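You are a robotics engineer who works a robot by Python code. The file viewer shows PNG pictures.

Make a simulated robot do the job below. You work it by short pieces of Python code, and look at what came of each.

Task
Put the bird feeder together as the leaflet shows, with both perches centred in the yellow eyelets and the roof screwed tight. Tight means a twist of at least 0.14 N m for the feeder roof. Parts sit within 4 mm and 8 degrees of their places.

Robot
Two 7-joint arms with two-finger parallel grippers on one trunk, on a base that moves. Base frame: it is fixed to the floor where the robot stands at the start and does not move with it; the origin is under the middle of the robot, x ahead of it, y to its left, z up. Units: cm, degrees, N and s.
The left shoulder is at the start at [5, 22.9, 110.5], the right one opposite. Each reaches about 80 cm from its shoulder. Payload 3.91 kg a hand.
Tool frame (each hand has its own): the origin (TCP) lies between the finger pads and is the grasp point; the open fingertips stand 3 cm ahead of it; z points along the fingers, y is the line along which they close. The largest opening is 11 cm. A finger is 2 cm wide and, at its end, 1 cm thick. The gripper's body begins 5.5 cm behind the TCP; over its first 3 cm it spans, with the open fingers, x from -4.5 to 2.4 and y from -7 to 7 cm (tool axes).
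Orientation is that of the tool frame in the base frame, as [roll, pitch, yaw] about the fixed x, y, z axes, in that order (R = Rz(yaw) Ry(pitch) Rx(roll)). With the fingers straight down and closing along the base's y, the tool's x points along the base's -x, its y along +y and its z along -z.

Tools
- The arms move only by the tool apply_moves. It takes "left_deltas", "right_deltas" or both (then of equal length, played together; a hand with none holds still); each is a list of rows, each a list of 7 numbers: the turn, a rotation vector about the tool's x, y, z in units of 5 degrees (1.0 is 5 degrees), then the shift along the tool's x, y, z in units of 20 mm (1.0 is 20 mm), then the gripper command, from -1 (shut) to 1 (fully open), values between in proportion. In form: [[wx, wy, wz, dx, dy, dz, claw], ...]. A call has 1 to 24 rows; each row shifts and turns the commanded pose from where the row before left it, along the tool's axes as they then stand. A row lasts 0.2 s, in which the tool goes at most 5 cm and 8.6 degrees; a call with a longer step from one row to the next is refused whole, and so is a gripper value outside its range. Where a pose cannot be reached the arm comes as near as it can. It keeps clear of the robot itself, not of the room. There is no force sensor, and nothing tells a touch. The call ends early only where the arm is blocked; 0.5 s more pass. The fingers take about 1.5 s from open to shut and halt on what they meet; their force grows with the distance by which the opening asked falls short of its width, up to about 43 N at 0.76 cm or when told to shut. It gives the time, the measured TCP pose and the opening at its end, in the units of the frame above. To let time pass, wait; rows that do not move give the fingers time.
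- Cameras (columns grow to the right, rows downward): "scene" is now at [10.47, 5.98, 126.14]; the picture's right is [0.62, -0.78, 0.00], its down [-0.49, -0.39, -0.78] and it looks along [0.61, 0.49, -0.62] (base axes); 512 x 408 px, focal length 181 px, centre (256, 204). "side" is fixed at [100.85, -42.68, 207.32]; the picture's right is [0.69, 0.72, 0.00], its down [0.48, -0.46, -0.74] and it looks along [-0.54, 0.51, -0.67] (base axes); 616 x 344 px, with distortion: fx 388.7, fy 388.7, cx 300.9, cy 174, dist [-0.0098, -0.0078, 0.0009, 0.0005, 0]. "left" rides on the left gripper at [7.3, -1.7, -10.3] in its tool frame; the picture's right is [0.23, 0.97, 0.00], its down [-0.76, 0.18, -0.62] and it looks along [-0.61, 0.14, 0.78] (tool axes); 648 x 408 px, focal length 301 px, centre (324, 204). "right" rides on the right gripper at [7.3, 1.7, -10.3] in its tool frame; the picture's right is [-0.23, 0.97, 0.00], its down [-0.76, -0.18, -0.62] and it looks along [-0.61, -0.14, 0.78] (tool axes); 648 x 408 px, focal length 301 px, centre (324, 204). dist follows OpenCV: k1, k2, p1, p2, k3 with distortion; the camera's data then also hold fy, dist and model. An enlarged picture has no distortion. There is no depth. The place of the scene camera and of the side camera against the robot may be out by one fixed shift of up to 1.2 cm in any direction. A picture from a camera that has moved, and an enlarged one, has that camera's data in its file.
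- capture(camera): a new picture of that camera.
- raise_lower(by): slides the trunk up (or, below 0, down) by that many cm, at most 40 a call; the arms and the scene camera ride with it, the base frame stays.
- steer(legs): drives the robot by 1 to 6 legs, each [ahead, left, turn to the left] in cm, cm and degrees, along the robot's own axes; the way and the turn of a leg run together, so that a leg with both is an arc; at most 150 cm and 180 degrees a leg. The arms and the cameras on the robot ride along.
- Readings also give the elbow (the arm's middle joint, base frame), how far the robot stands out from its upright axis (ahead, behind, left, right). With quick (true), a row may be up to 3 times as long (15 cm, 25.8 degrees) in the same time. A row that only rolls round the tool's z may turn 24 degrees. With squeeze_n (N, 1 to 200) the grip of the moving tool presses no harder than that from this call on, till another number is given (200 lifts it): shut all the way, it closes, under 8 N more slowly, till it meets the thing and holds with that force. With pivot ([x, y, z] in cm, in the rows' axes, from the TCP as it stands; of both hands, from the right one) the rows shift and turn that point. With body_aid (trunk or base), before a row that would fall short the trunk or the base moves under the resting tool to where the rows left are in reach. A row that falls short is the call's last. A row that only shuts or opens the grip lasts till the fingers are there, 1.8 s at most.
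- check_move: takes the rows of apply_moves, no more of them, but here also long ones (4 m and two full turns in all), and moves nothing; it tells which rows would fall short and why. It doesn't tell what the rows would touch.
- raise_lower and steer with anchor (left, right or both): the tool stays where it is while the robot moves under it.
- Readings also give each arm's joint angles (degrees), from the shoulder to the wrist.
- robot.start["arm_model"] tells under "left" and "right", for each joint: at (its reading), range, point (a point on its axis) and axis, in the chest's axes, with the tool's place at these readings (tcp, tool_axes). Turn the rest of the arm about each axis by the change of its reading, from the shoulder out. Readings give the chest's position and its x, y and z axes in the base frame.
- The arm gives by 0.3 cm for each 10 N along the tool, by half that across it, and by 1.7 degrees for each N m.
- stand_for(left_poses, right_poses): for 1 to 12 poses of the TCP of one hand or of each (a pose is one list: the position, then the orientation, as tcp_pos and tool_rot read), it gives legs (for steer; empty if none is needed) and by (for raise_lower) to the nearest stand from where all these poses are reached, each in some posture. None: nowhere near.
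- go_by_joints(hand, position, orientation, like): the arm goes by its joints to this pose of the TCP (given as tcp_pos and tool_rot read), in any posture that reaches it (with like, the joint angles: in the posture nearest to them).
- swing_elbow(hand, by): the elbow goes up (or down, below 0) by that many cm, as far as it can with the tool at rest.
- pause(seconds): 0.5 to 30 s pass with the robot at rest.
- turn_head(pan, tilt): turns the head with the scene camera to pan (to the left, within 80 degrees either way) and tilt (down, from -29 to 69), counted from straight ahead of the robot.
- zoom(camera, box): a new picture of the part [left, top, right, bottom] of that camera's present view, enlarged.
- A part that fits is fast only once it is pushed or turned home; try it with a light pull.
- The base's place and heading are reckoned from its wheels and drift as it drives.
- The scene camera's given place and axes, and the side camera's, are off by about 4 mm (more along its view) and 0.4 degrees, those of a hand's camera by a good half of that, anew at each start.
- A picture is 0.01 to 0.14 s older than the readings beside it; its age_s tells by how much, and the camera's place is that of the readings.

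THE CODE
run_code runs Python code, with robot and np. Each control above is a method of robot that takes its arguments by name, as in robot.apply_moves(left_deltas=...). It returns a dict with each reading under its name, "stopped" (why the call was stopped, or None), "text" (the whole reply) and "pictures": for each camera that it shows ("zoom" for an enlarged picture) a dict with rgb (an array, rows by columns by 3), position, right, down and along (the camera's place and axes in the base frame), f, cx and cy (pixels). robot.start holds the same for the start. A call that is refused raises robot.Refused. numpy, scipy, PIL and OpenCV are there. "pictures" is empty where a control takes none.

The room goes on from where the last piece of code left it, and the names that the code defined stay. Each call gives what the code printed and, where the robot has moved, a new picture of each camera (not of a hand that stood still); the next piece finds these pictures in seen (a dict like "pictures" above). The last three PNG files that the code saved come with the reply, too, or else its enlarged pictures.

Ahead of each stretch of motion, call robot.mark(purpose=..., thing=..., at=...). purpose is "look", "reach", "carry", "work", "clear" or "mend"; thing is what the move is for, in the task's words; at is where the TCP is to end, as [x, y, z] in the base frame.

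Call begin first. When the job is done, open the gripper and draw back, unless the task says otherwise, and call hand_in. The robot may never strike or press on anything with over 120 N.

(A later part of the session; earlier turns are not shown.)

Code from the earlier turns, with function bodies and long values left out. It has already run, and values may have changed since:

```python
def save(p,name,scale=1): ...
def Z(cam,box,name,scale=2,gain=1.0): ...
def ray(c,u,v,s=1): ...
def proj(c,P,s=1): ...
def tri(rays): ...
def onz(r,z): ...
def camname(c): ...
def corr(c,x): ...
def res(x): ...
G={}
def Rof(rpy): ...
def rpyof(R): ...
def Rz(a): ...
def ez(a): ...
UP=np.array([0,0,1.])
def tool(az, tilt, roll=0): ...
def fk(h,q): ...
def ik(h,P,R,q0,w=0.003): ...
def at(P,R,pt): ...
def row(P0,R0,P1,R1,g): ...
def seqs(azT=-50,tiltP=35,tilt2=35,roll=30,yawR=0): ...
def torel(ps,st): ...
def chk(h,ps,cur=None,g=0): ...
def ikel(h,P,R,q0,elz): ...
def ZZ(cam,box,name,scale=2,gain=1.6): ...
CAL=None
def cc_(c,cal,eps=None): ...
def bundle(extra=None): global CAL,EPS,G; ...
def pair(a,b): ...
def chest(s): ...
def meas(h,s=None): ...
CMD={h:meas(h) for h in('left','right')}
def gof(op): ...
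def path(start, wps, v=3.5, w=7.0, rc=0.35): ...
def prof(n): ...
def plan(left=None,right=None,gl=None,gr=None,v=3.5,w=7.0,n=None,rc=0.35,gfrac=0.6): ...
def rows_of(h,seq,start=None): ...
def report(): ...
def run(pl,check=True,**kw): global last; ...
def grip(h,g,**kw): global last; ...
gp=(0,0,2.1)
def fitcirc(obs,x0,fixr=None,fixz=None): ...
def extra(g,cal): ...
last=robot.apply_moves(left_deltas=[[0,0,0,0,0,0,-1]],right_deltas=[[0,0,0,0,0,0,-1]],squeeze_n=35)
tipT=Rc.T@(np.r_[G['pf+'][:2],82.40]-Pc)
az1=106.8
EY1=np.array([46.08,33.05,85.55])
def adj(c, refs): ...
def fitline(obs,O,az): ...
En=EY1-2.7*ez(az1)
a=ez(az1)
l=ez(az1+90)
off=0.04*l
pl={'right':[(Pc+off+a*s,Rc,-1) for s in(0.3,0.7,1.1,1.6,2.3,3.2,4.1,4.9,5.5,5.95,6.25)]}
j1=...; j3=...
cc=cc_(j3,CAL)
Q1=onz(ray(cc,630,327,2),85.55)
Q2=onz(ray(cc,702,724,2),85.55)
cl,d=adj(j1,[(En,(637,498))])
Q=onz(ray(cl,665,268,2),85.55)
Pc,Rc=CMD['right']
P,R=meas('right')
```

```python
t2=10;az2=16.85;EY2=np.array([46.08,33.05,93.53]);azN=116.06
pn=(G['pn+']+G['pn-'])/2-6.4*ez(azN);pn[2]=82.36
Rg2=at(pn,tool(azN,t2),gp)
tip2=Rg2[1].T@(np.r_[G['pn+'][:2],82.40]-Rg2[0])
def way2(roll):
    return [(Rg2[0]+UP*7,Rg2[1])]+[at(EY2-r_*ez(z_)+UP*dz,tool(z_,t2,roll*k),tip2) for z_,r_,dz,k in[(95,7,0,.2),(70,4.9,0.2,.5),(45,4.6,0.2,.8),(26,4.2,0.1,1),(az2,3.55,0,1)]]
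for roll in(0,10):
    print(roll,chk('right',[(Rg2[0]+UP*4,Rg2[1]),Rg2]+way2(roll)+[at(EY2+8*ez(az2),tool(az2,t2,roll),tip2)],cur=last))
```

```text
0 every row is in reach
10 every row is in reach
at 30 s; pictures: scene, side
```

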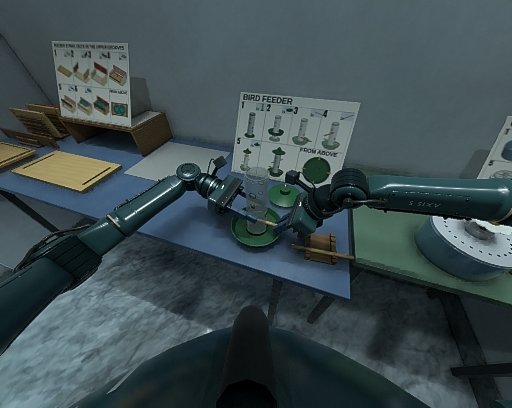

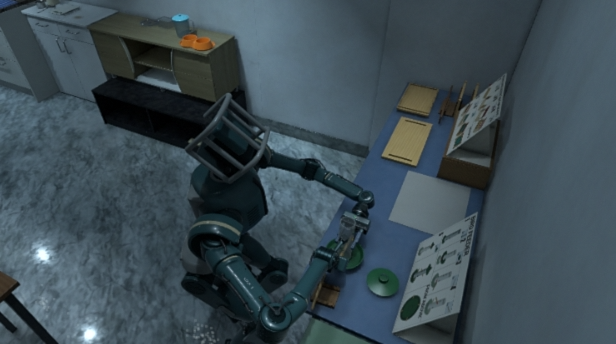

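```python
Pc,Rc=CMD['right']
robot.mark(purpose='clear',thing='first perch',at=list(map(float,Pc-4*a+UP*1)))
grip('right',gof(3.2))
robot.mark(purpose='reach',thing='second perch',at=list(map(float,Rg2[0])))
pl=plan(right=[(Pc-5*a+UP*1.0,Rc),(Rg2[0]+UP*4.5,Rg2[1]),Rg2],v=3.0,w=6,rc=0.45)
if run(pl):
    k1=ZZ('right',[170,0,450,230],'a.png',2,1.5)
    k2=ZZ('scene',[200,170,380,290],'b.png',2.5,1.8)
    k3=ZZ('left',[230,60,400,260],'c.png',2,1.8)
    cc=cc_(k1,CAL);print(proj(cc,[G['pn-'],G['pn-']*.6+G['pn+']*.4],2))
```

```text
left [45.61 34.62 90.04] [-179.8, -75.0, -73.6] open 5.5 err [-0.02 -0.1   0.07] [ 0.01 -0.05 -0.21] q [52.1, 25.9, -55.4, 74.5, 127.1, -76.5, 98.0] el [10.57, 49.63, 93.88]
right [48.24 25.79 87.18] [179.9, -35.1, 106.8] open 3.19 err [-0.07  0.07 -0.01] [ 0.12 -0.05 -0.06] q [84.7, 47.9, -99.1, 117.1, -100.8, 45.0, 2.7] el [58.97, -13.53, 107.98]
t 30.7 chest [10.05, 4.79, 110.59] stopped None
left [45.61 34.62 90.04] [-179.8, -75.0, -73.5] open 5.5 err [-0.02 -0.1   0.07] [ 0.01 -0.05 -0.11] q [52.3, 26.0, -55.3, 74.9, 127.2, -76.5, 98.4] el [10.58, 49.96, 93.83]
right [53.04  8.47 84.53] [-179.9, -10.0, 116.0] open 3.19 err [-0.12 -0.03  0.1 ] [-0.04  0.09 -0.04] q [92.1, 68.0, -107.2, 125.6, -94.7, 67.8, -20.2] el [55.92, -23.53, 110.38]
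t 33.1 chest [9.99, 4.91, 110.31] stopped None
a.png (408, 648, 3) 534.1 348.8 361.9
b.png (408, 512, 3) 514.2 159.3 130.0
c.png (408, 648, 3) 614.3 342.4 293.8
[[706.29 708.86]
 [583.96 222.96]]
at 33 s; pictures: scene, right, side, a.png, b.png, c.png
```

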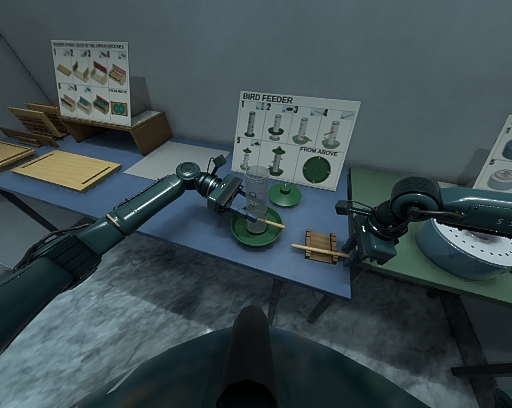

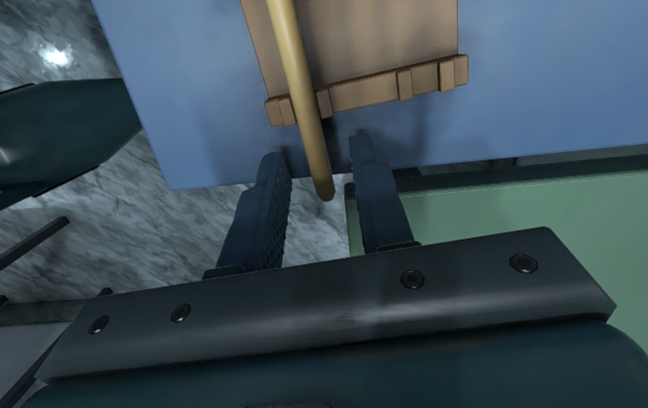

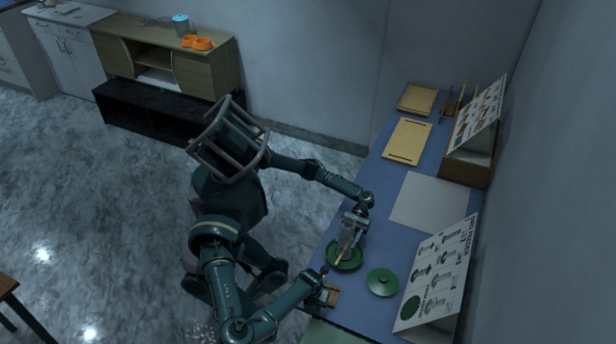

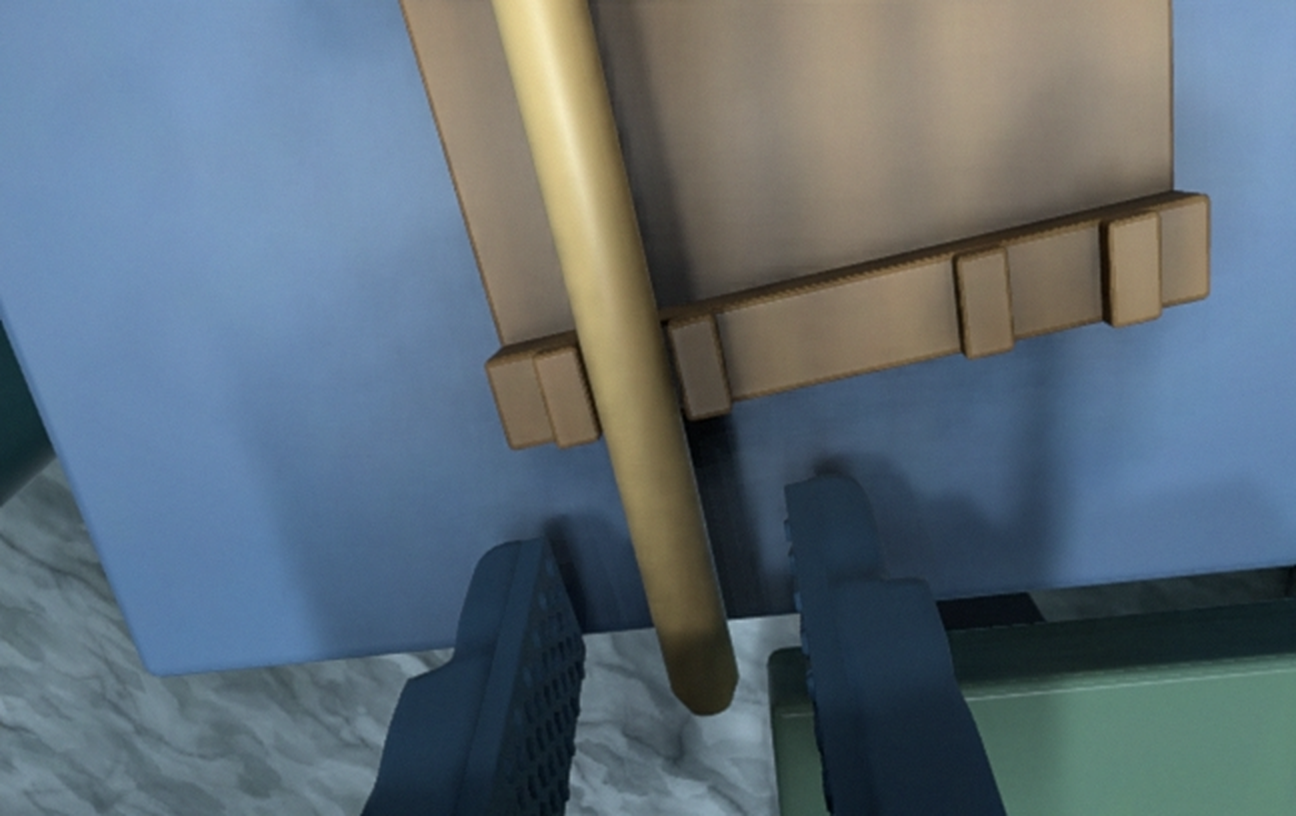

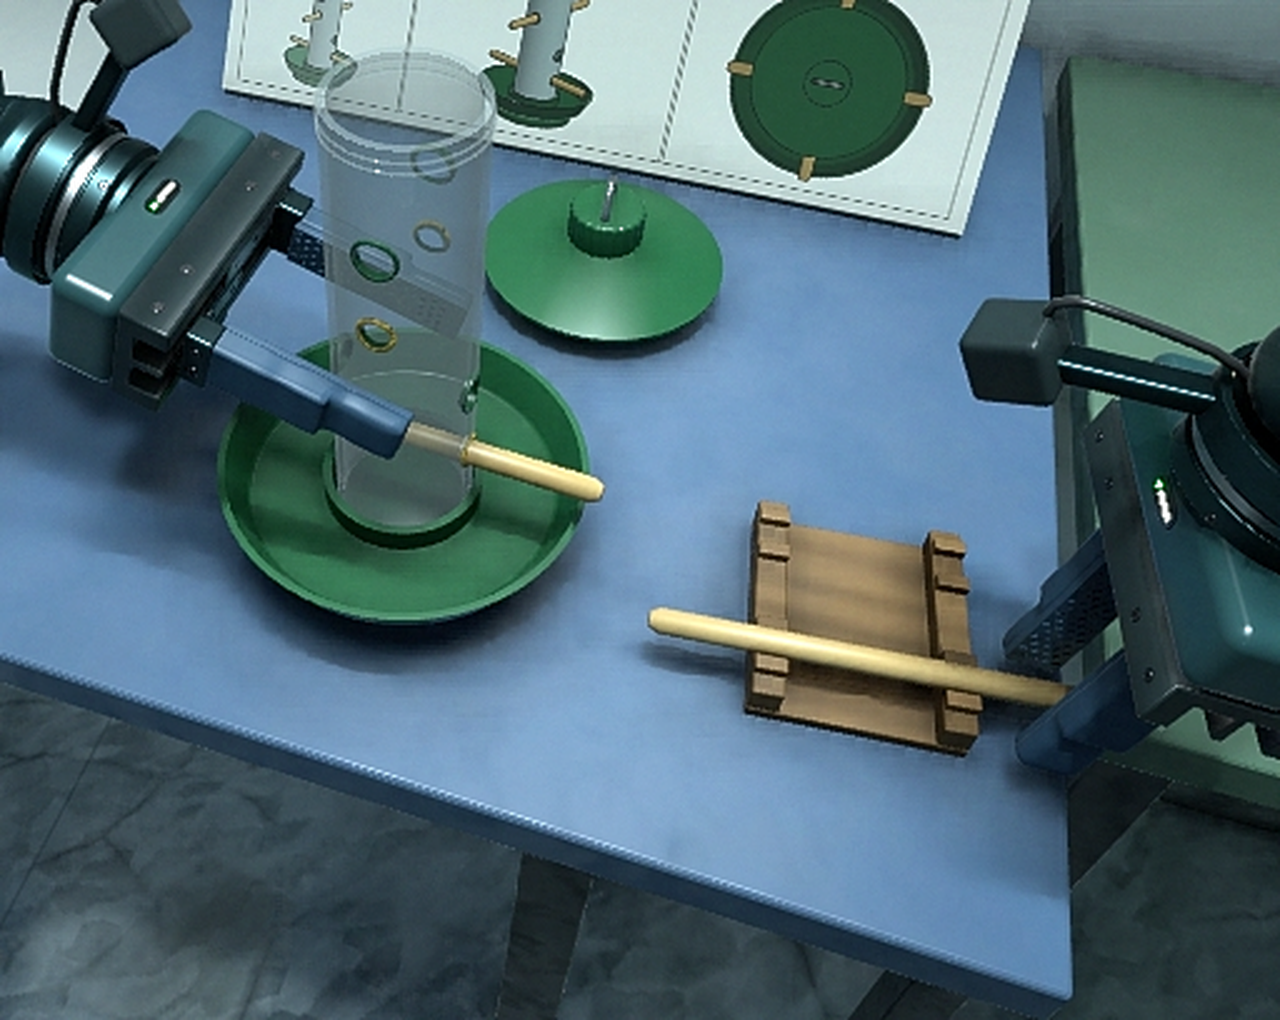

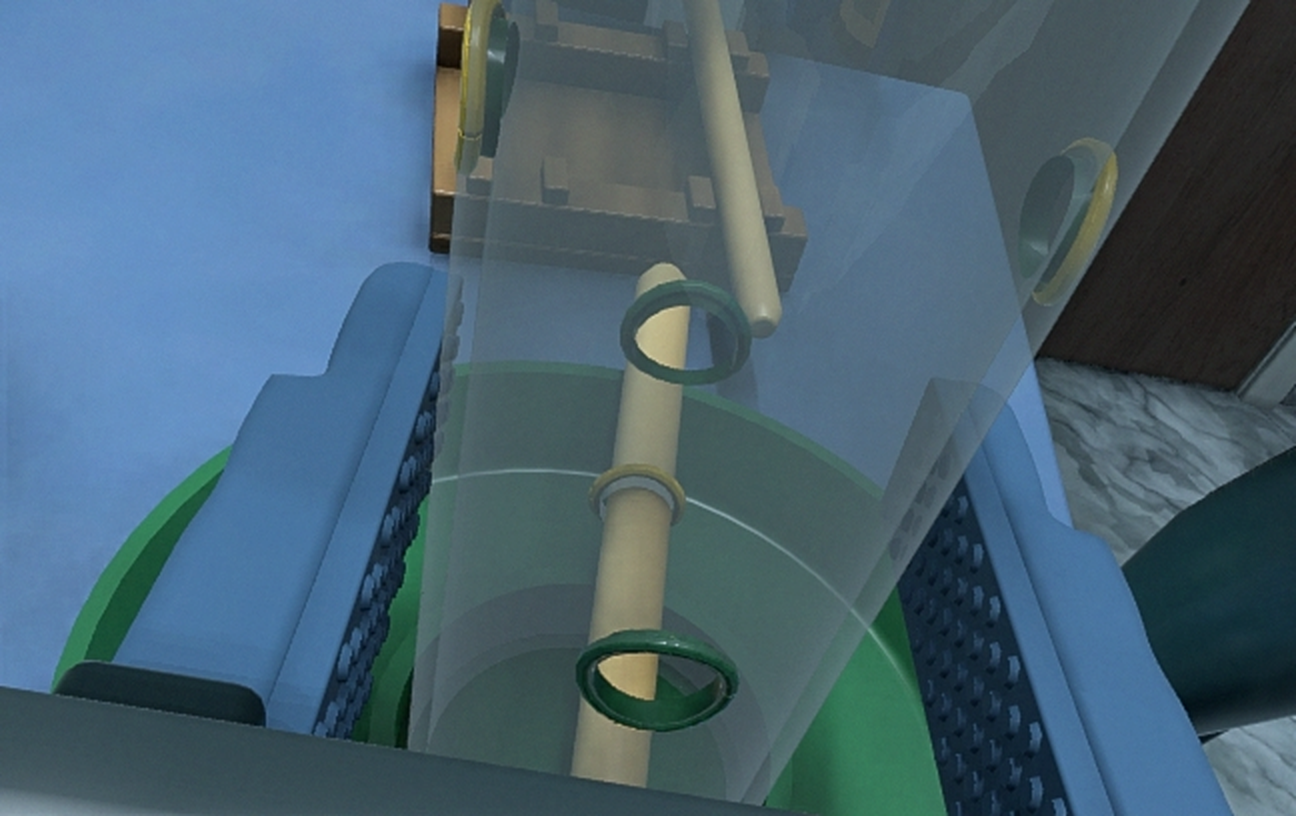

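```python
grip('right',-1,squeeze_n=35)
roll2=5
W=way2(roll2)
robot.mark(purpose='carry',thing='second perch',at=list(map(float,at(EY2+8*ez(az2),tool(az2,t2,roll2),tip2)[0])))
pl=plan(right=W,v=3.2,w=7,rc=0.45);print(len(pl['right']))
print('min tip radius',min(np.linalg.norm((P+R@tip2-EY2)[:2]) for P,R,g in pl['right']))
if last['right_opening']>0.6 and run(pl):
    m1=ZZ('left',[230,20,560,230],'a.png',2,1.8)
    m2=ZZ('side',[305,205,385,265],'b.png',2,1.8)
    m3=ZZ('scene',[215,170,295,234],'c.png',2,1.8)
```

```text
left [45.61 34.62 90.04] [-179.8, -75.0, -73.5] open 5.5 err [-0.02 -0.1   0.07] [ 0.01 -0.05 -0.11] q [52.3, 26.0, -55.3, 74.9, 127.2, -76.5, 98.4] el [10.58, 49.96, 93.83]
right [53.04  8.47 84.52] [-179.9, -10.0, 116.0] open 0.84 err [-0.12 -0.03  0.09] [-0.04  0.09 -0.04] q [92.1, 68.0, -107.2, 125.6, -94.7, 67.8, -20.2] el [55.92, -23.53, 110.38]
t 34.2 chest [9.99, 4.91, 110.31] stopped None
18
min tip radius 3.549999999999996
left [45.61 34.62 90.04] [-179.8, -75.0, -73.6] open 5.5 err [-0.02 -0.1   0.07] [ 0.01 -0.05 -0.21] q [52.1, 25.9, -55.4, 74.6, 127.1, -76.5, 98.0] el [10.69, 49.89, 93.9]
right [28.45 27.65 95.76] [-174.9, -9.9, 15.9] open 0.84 err [-0.19  0.07  0.21] [ 0.01  0.07 -0.07] q [109.1, 1.7, -95.8, 116.5, -85.6, 80.6, 136.3] el [50.25, 8.99, 120.55]
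t 38.2 chest [10.09, 4.82, 110.48] stopped None
a.png (408, 648, 3) 585.0 186.1 357.5
b.png (346, 616, 3) 2244.1 53.3 -179.1
c.png (408, 512, 3) 1152.5 262.4 216.8
at 38 s; pictures: scene, right, side, a.png, b.png, c.png
```

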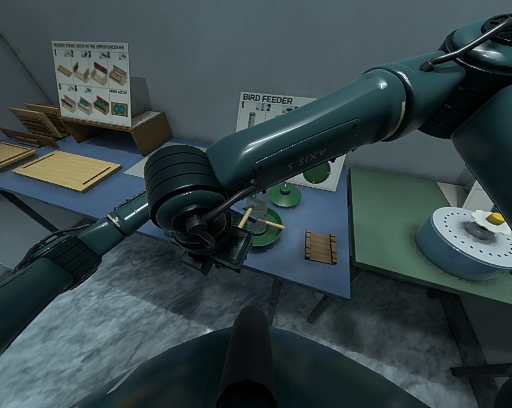

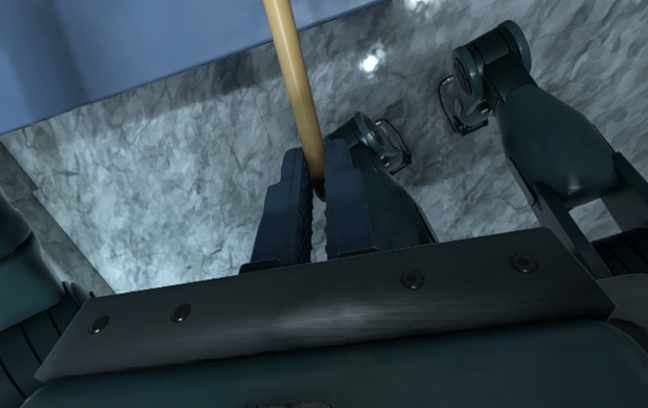

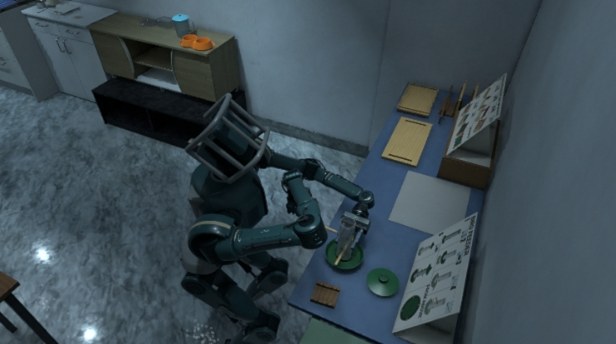

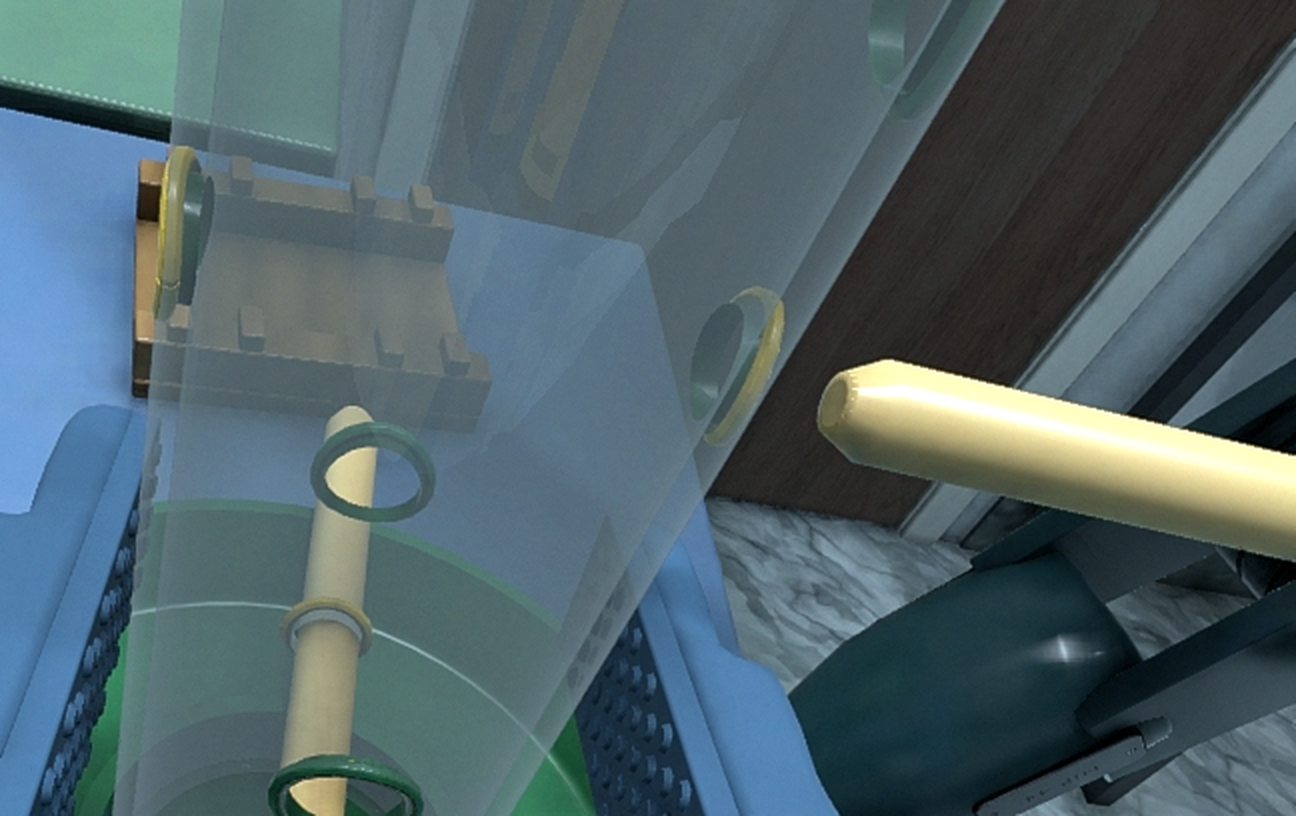

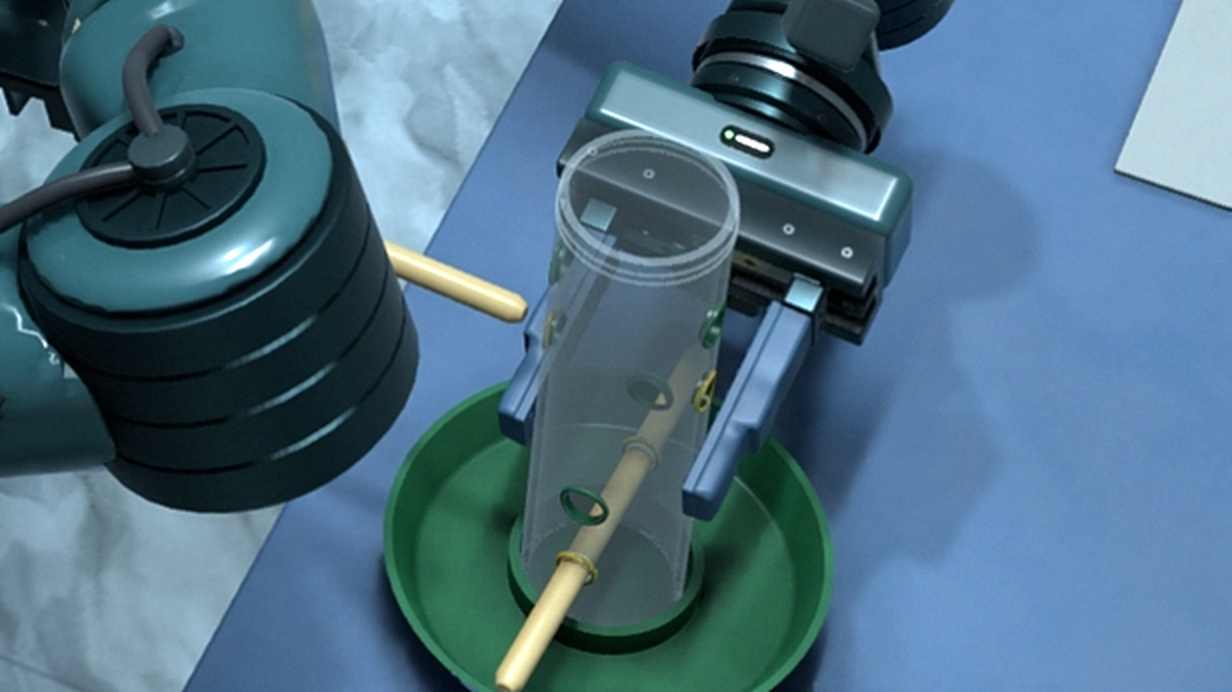

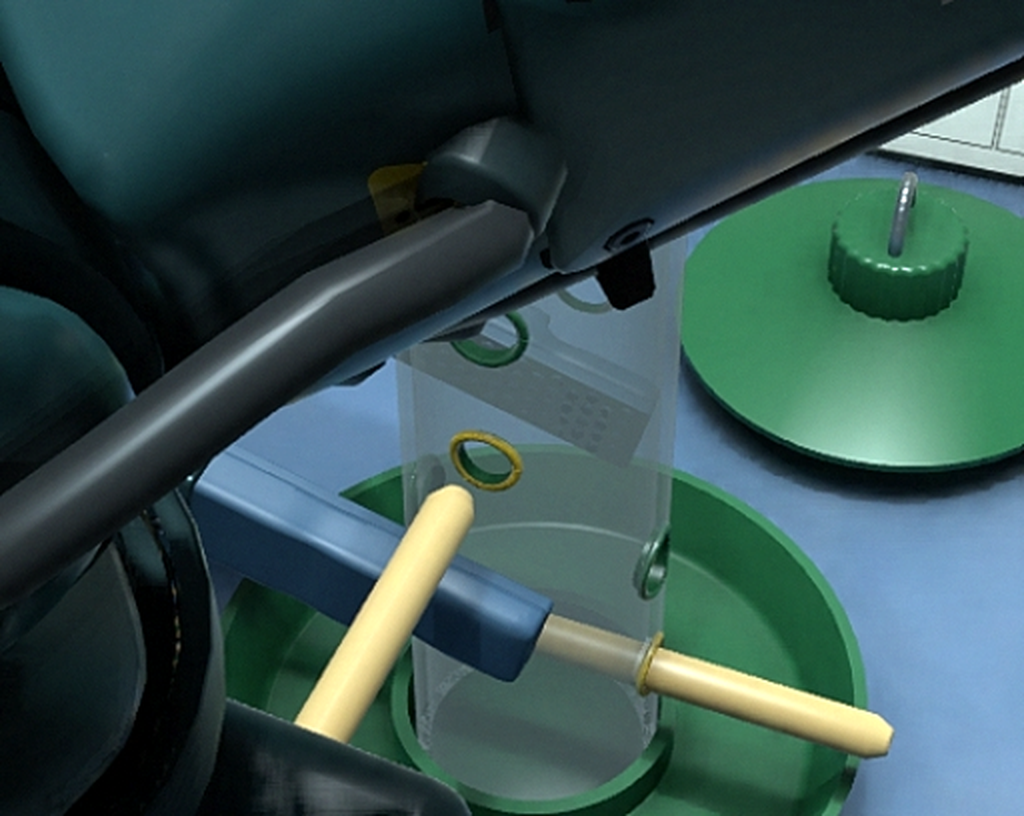

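```python
def mid(c,u,v,du,dv,half):
    # centre of the pale perch along a cut through (u,v), in displayed pixels
    from scipy.ndimage import map_coordinates
    s=c['s'];t=np.linspace(-half,half,8*half+1);n=np.hypot(du,dv);U=u+t*du/n;V=v+t*dv/n
    im=c['rgb'].astype(float);y=map_coordinates(im[...,0]-0.75*im[...,2],[V/s-.5,U/s-.5],order=1)
    th=(np.percentile(y[len(y)//2-half:len(y)//2+half],50)+max(y[:6].mean(),y[-6:].mean()))/2.6
    i=np.where(y>th)[0];m=(t[i[0]]+t[i[-1]])/2
    return (round(u+m*du/n,1),round(v+m*dv/n,1)),round(t[i[-1]]-t[i[0]],1)
a2_=ez(az2);l2=ez(az2+90);En2=EY2-2.7*a2_;Ef2=EY2+2.7*a2_
pL=[mid(m1,920,423,0,1,75),mid(m1,1270,502,0,1,75)];pD=[mid(m2,415,267,-.4,1,28),mid(m2,500,302,-.4,1,28)];pS=[mid(m3,435,535,1,.55,42),mid(m3,335,710,1,.55,42)]
print(pL,pD,pS)
cl,d=adj(m1,[(En2,(741,366)),(Ef2,(174,233))]);print(d,proj(cl,[En2,Ef2],2))
cd,d=adj(m2,[(En2,(551,327)),(Ef2,(705,390))]);print(d,proj(cd,[En2,Ef2],2))
cs,d=adj(m3,[(En2,(486,461))]);print(d)
tip,e=tri([ray(cl,834,404,2),ray(cs,459,495,2),ray(cd,525,312,2)]);print('tip rel',np.array([(tip-En2)@a2_,(tip-En2)@l2,(tip-En2)[2]]),e)
ol=(cl,[p[0] for p in pL]);od=(cd,[p[0] for p in pD]);os_=(cs,[p[0] for p in pS])
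print(fitline([ol,os_,od],En2,az2));print(fitline([ol,os_],En2,az2));print(fitline([od,ol],En2,az2))
```

```text
[((np.float64(920.0), np.float64(407.9)), np.float64(85.2)), ((np.float64(1270.0), np.float64(492.0)), np.float64(85.5))] [((np.float64(415.3), np.float64(266.2)), np.float64(27.2)), ((np.float64(499.9), np.float64(302.2)), np.float64(28.0))] [((np.float64(434.5), np.float64(534.7)), np.float64(50.8)), ((np.float64(333.7), np.float64(709.3)), np.float64(55.0))]
[  8.48 -16.57] [[738.94 365.49]
 [176.06 233.51]]
[ 0.39 -1.66] [[551.21 326.5 ]
 [704.79 390.5 ]]
[-0.2  -0.07]
tip rel [-0.99  0.16 -0.04] [0.02 0.03 0.02]
left 0.09 up 0.06 yaw -0.31 pitch 0.05 res 0.032
left 0.12 up 0.09 yaw -0.06 pitch 0.29 res 0.000
left 0.06 up 0.05 yaw -0.54 pitch -0.02 res 0.000
at 38 s; pictures: none, as the robot has not moved
```

```python
ol=(cl,[(900,418),(1280,504)])
print(fitline([ol,os_,od],En2,az2));print(fitline([ol,os_],En2,az2));print(fitline([od,ol],En2,az2));print(fitline([od,os_],En2,az2))
```

```text
left 0.17 up -0.06 yaw 0.03 pitch -0.39 res 0.011
left 0.18 up -0.05 yaw 0.15 pitch -0.25 res 0.000
left 0.15 up -0.07 yaw -0.18 pitch -0.48 res 0.000
left 0.23 up -0.17 yaw 0.67 pitch -1.58 res 0.000
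at 38 s; pictures: none, as the robot has not moved
```

```python
Pc,Rc=CMD['right'];off=-0.15*l2+0.05*UP
robot.mark(purpose='work',thing='second perch',at=list(map(float,Pc+11.69*a2_)))
pl={'right':[(Pc+off+a2_*s,Rc,-1) for s in(0.3,0.7,1.2,1.8,2.6,3.5,4.3,4.9,5.3)]}
if run(pl):
    m1=ZZ('left',[230,20,560,230],'a.png',2,1.8)
    m2=ZZ('side',[315,212,375,252],'b.png',2,1.8)
    m3=ZZ('scene',[215,170,295,234],'c.png',2,1.8)
```

```text
left [45.61 34.62 90.04] [-179.8, -75.0, -73.5] open 5.5 err [-0.02 -0.1   0.07] [ 0.01 -0.05 -0.11] q [52.1, 26.0, -55.4, 74.7, 127.1, -76.5, 98.1] el [10.49, 49.95, 93.73]
right [33.83 29.12 95.69] [-174.9, -9.9, 16.0] open 0.84 err [0.08 0.14 0.09] [0.01 0.07 0.03] q [108.6, 7.9, -98.1, 113.2, -86.2, 79.6, 126.6] el [52.55, 6.29, 119.96]
t 40.4 chest [10.1, 4.81, 110.43] stopped None
a.png (408, 648, 3) 585.0 186.1 357.5
b.png (346, 616, 3) 3363.9 -73.7 -328.6
c.png (408, 512, 3) 1152.5 262.4 216.8
at 40 s; pictures: scene, right, side, a.png, b.png, c.png
```

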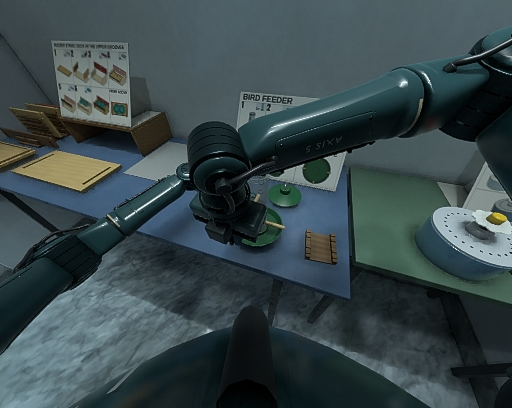

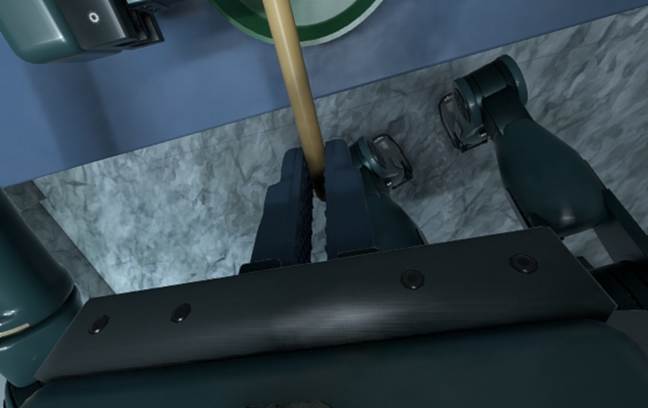

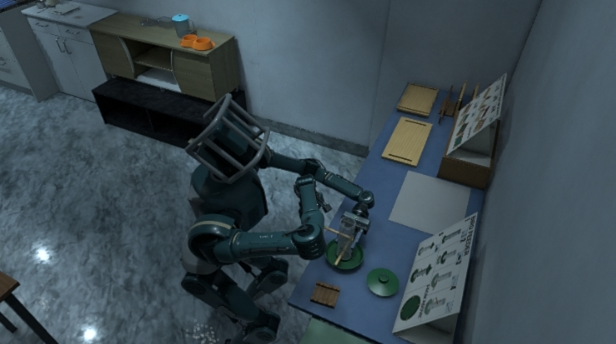

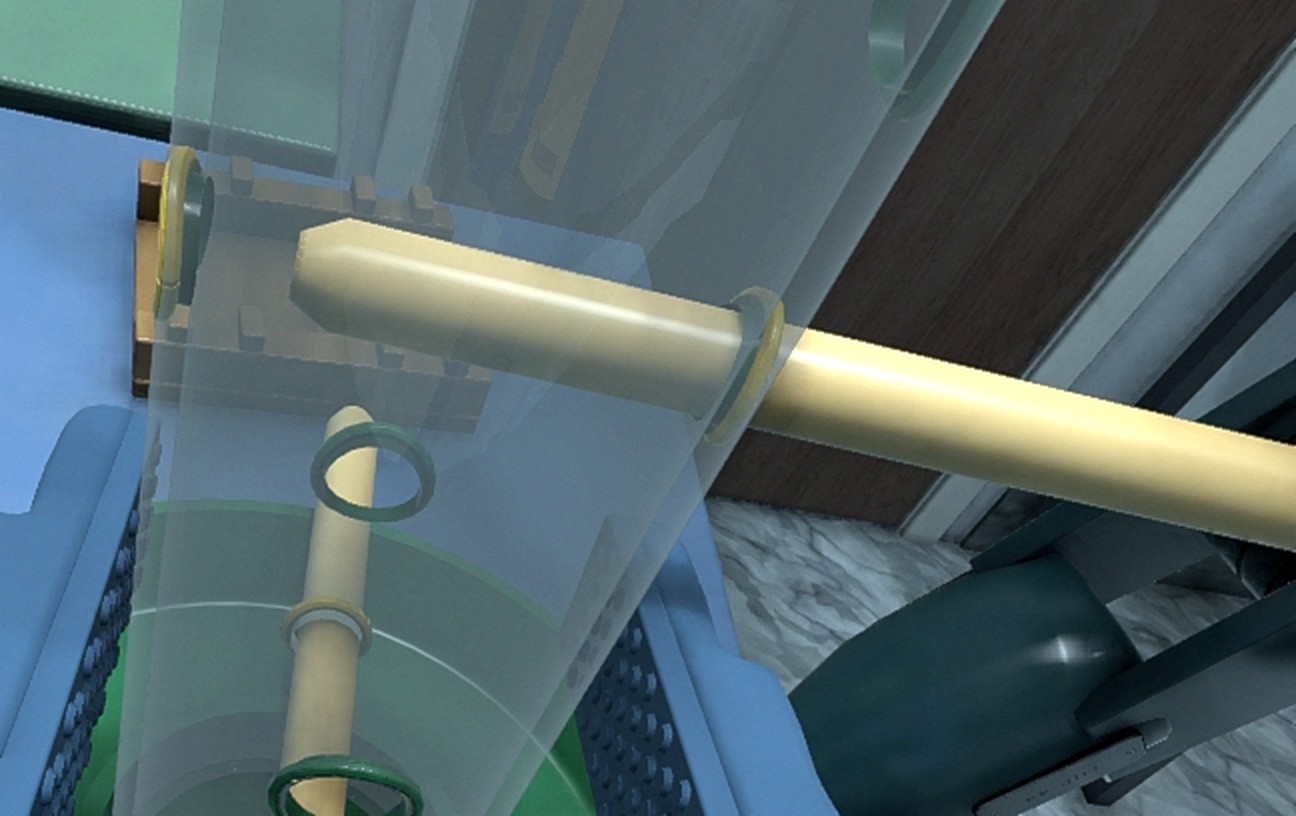

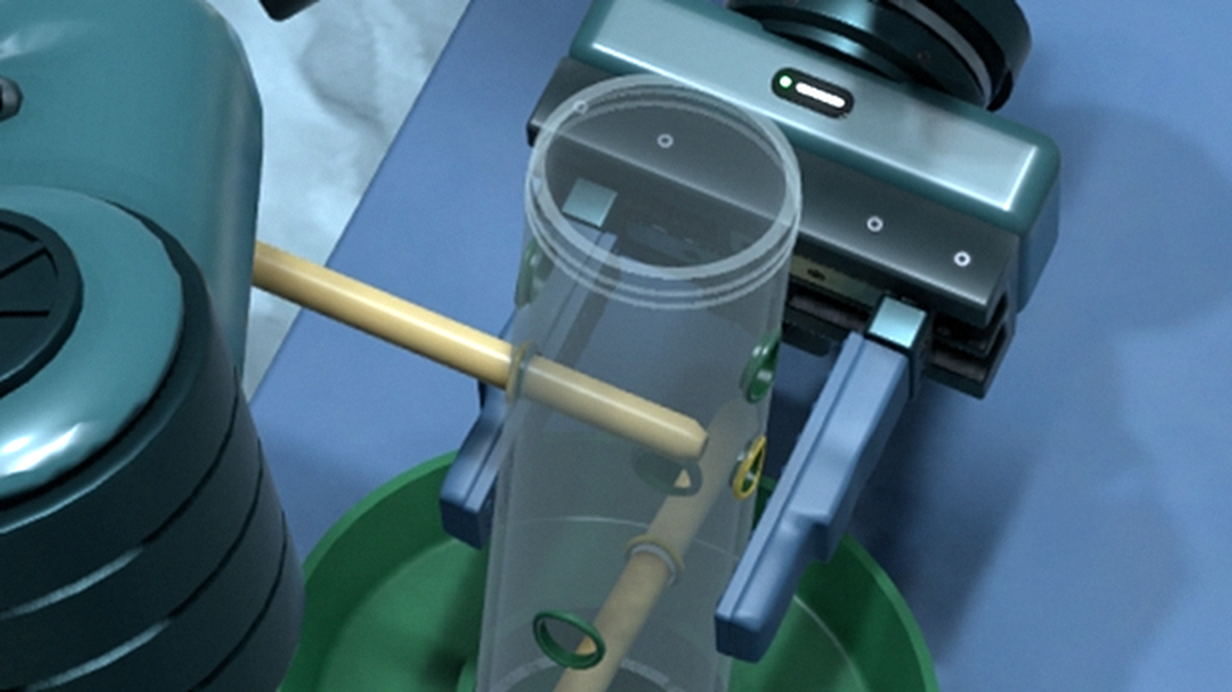

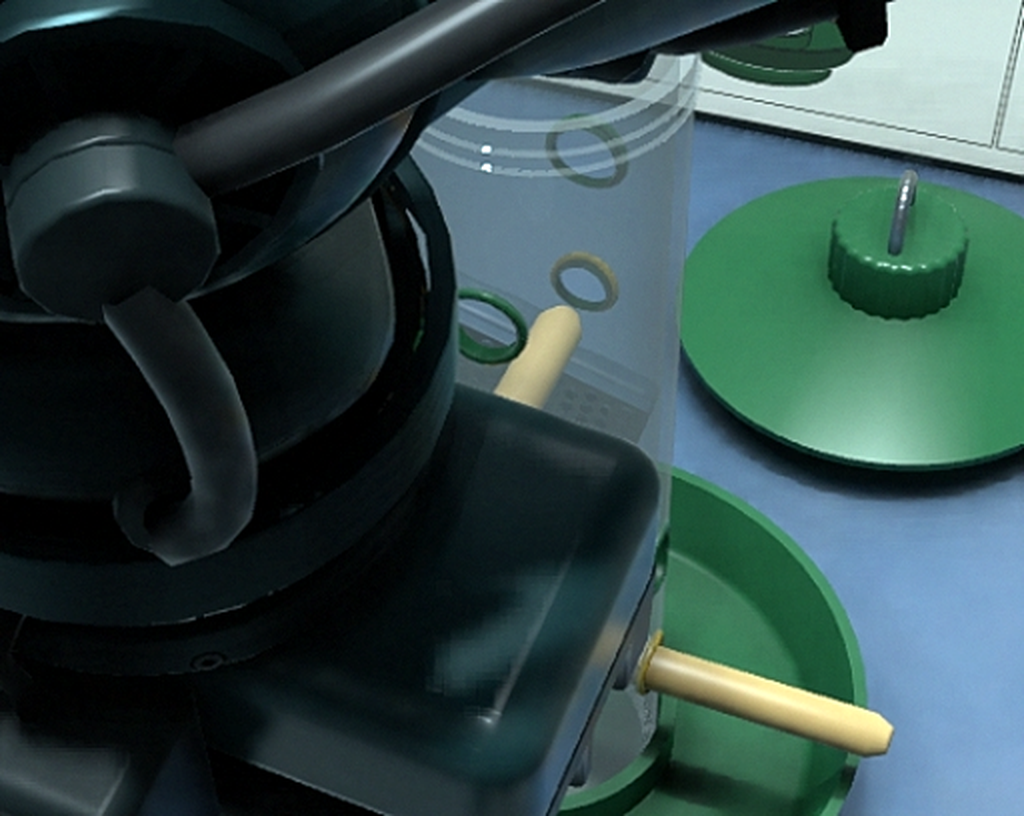

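```python
Pc,Rc=CMD['right'];off=0.02*UP
pl={'right':[(Pc+off+a2_*s,Rc,-1) for s in(0.3,0.7,1.1,1.6,2.3,3.2,4.1,4.9,5.6,6.1,6.4)]}
if run(pl):
    m1=ZZ('left',[0,0,648,300],'a.png',2,1.8)
    m2=ZZ('side',[305,205,395,265],'b.png',2,1.8)
    m3=ZZ('right',[170,0,450,230],'c.png',2,1.8)
```

```text
left [45.61 34.62 90.04] [-179.8, -75.0, -73.5] open 5.5 err [-0.02 -0.1   0.07] [ 0.01 -0.05 -0.11] q [52.1, 26.0, -55.3, 74.7, 127.1, -76.5, 98.1] el [10.49, 49.95, 93.73]
right [39.95 31.07 95.71] [-174.8, -9.8, 15.9] open 0.84 err [0.07 0.24 0.09] [ 0.07  0.19 -0.05] q [106.8, 13.1, -99.7, 106.3, -87.0, 79.4, 114.5] el [54.26, 4.32, 119.06]
t 43.0 chest [10.1, 4.81, 110.43] stopped None
a.png (408, 648, 3) 301.1 324.0 204.0
b.png (346, 616, 3) 2244.1 24.4 -179.1
c.png (408, 648, 3) 534.1 348.8 361.9
at 43 s; pictures: scene, right, side, a.png, b.png, c.png
```

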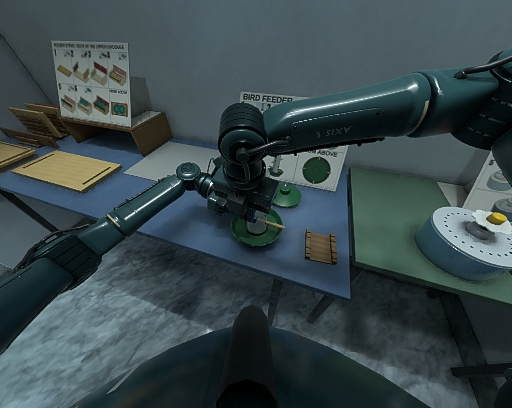

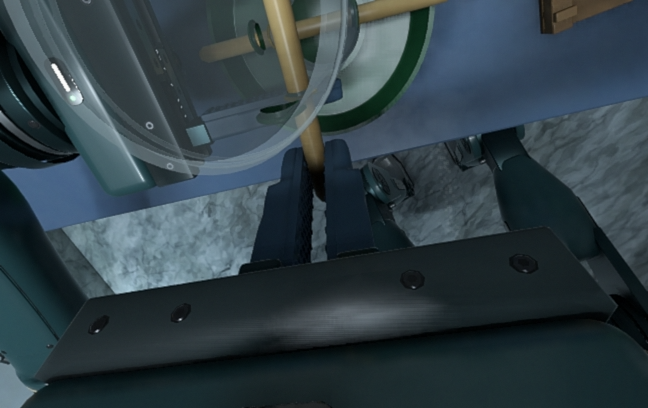

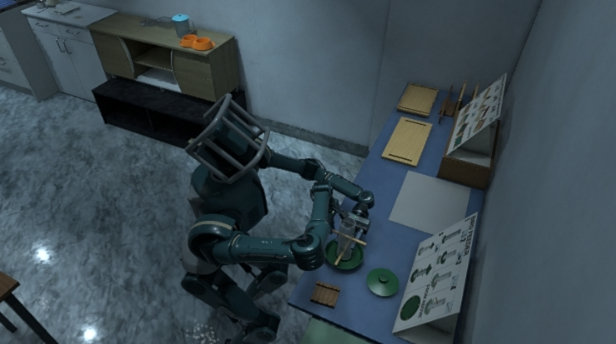

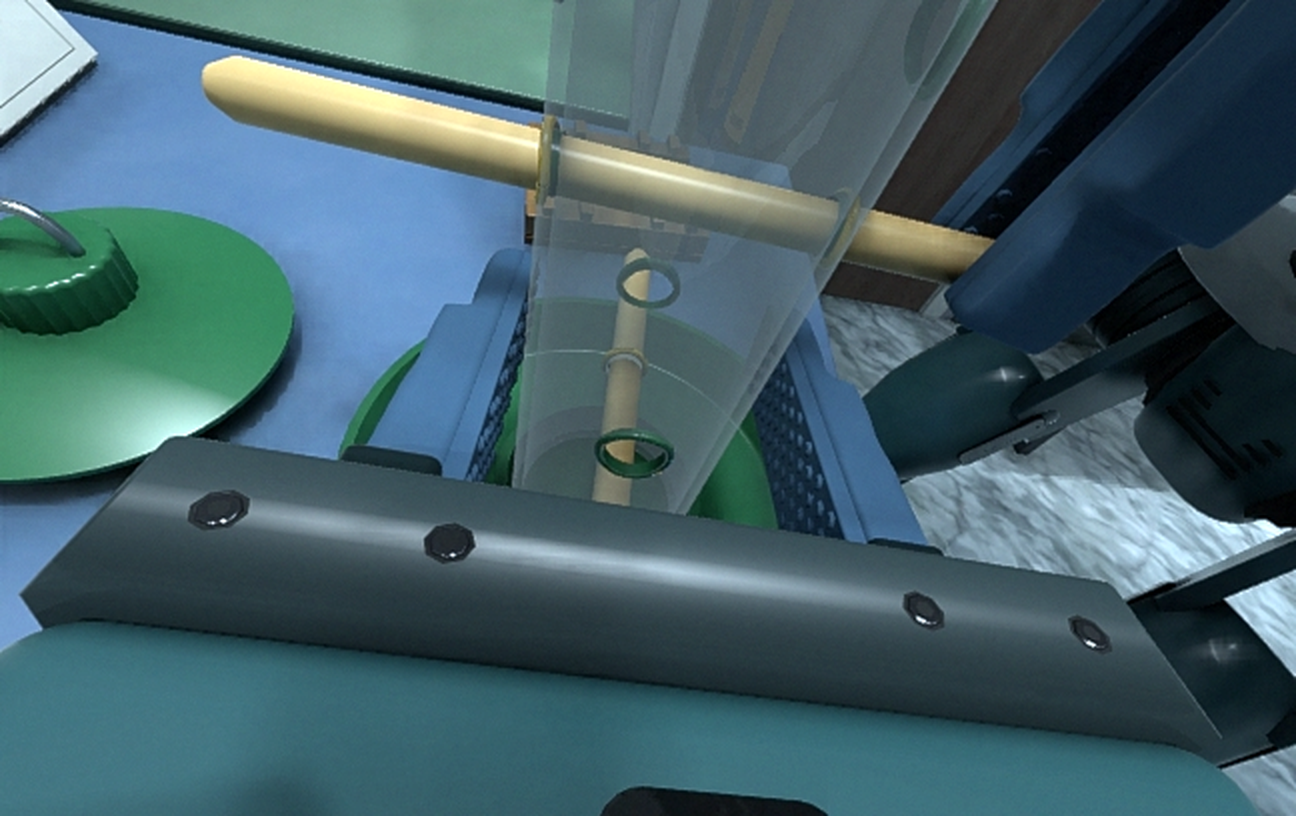

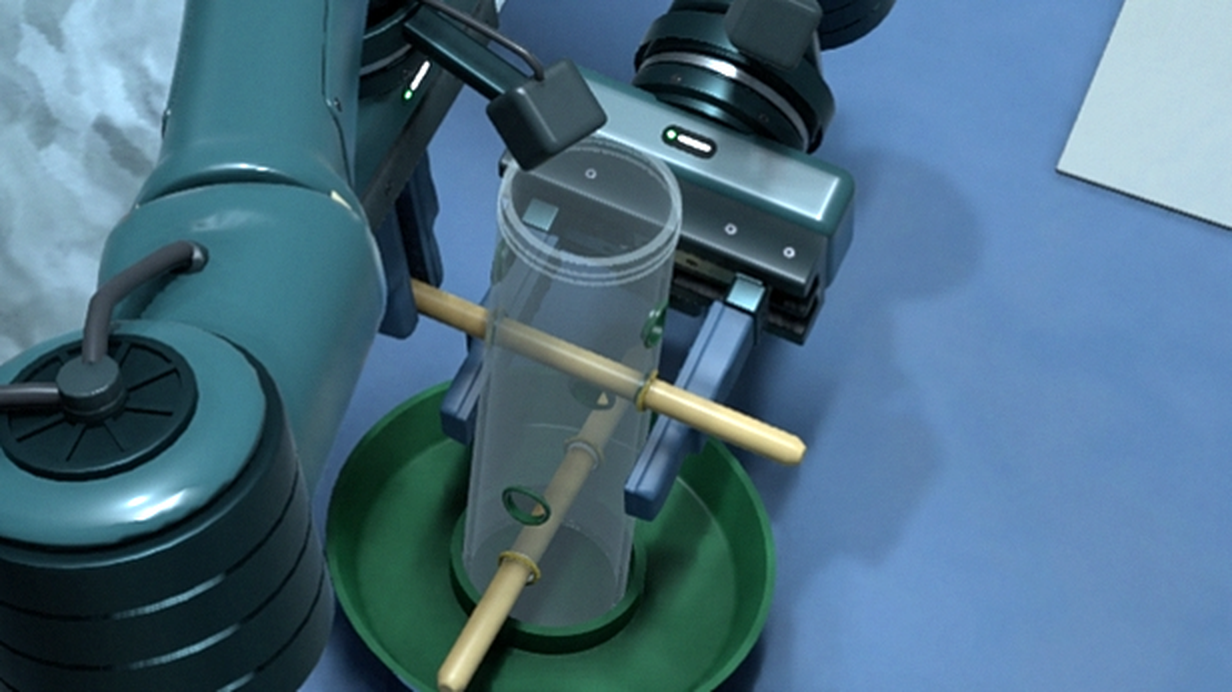

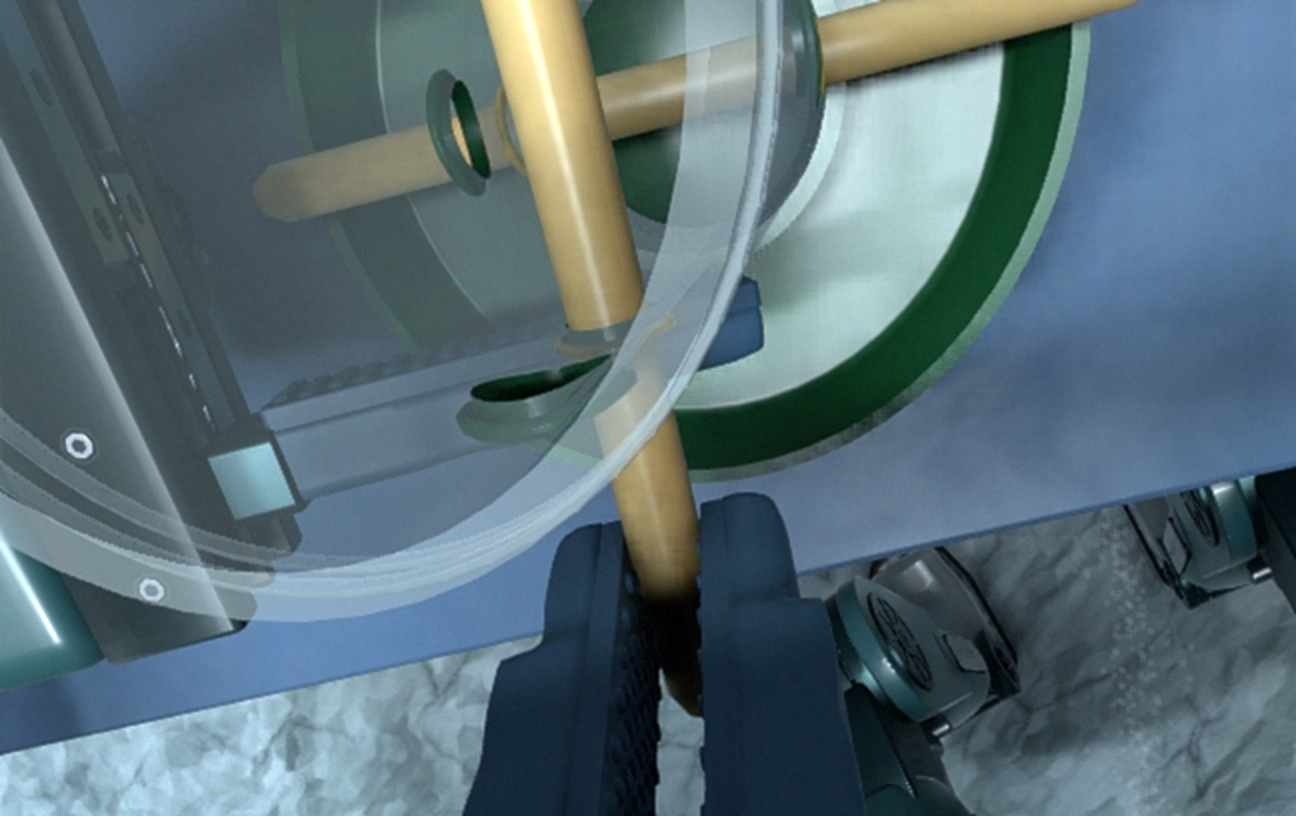

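```python
def along(cc,uv,O,d):
    o,dd=ray(cc,*uv,cc['s']);A=np.stack([d,-dd],1);t=np.linalg.lstsq(A,o-O,rcond=None)[0];return round(t[0],2)
cd,_=adj(m2,[(En2,(493,327)),(Ef2,(647,390))]);print('side upper tip',along(cd,(802,454),EY2,a2_),'rings',along(cd,(493,327),EY2,a2_),along(cd,(647,390),EY2,a2_))
cl,_=adj(m1,[(En2,(837,229)),(Ef2,(545,160))]);print('left upper tip',along(cl,(208,82),EY2,a2_),'rings',along(cl,(837,229),EY2,a2_),along(cl,(545,160),EY2,a2_))
cc=cc_(m3,CAL);print('right lower ends',along(cc,(257,195),EY1,a),'ring',along(cc,(511,128),EY1,a))
print('side lower end',along(cd,(449,685),EY1,a),'ring',along(cd,(518,567),EY1,a))
print(G['roofrim'],G['knobtop'],G['tubetop'])
n1=ZZ('side',[352,260,416,304],'a.png',2,1.8)
n2=ZZ('scene',[262,178,308,214],'b.png',2,1.8)
```

```text
side upper tip 8.0 rings -2.7 2.7
left upper tip 8.15 rings -2.73 2.72
right lower ends 7.98 ring 2.88
side lower end -7.96 ring -2.65
[63.89 34.66 81.49  5.97] [63.87 34.65 84.52  1.77] [ 46.11  33.08 101.48   2.76]
a.png (346, 616, 3) 3057.5 -346.0 -676.7
b.png (408, 512, 3) 2012.3 -66.8 293.0
at 43 s; pictures: a.png, b.png
```

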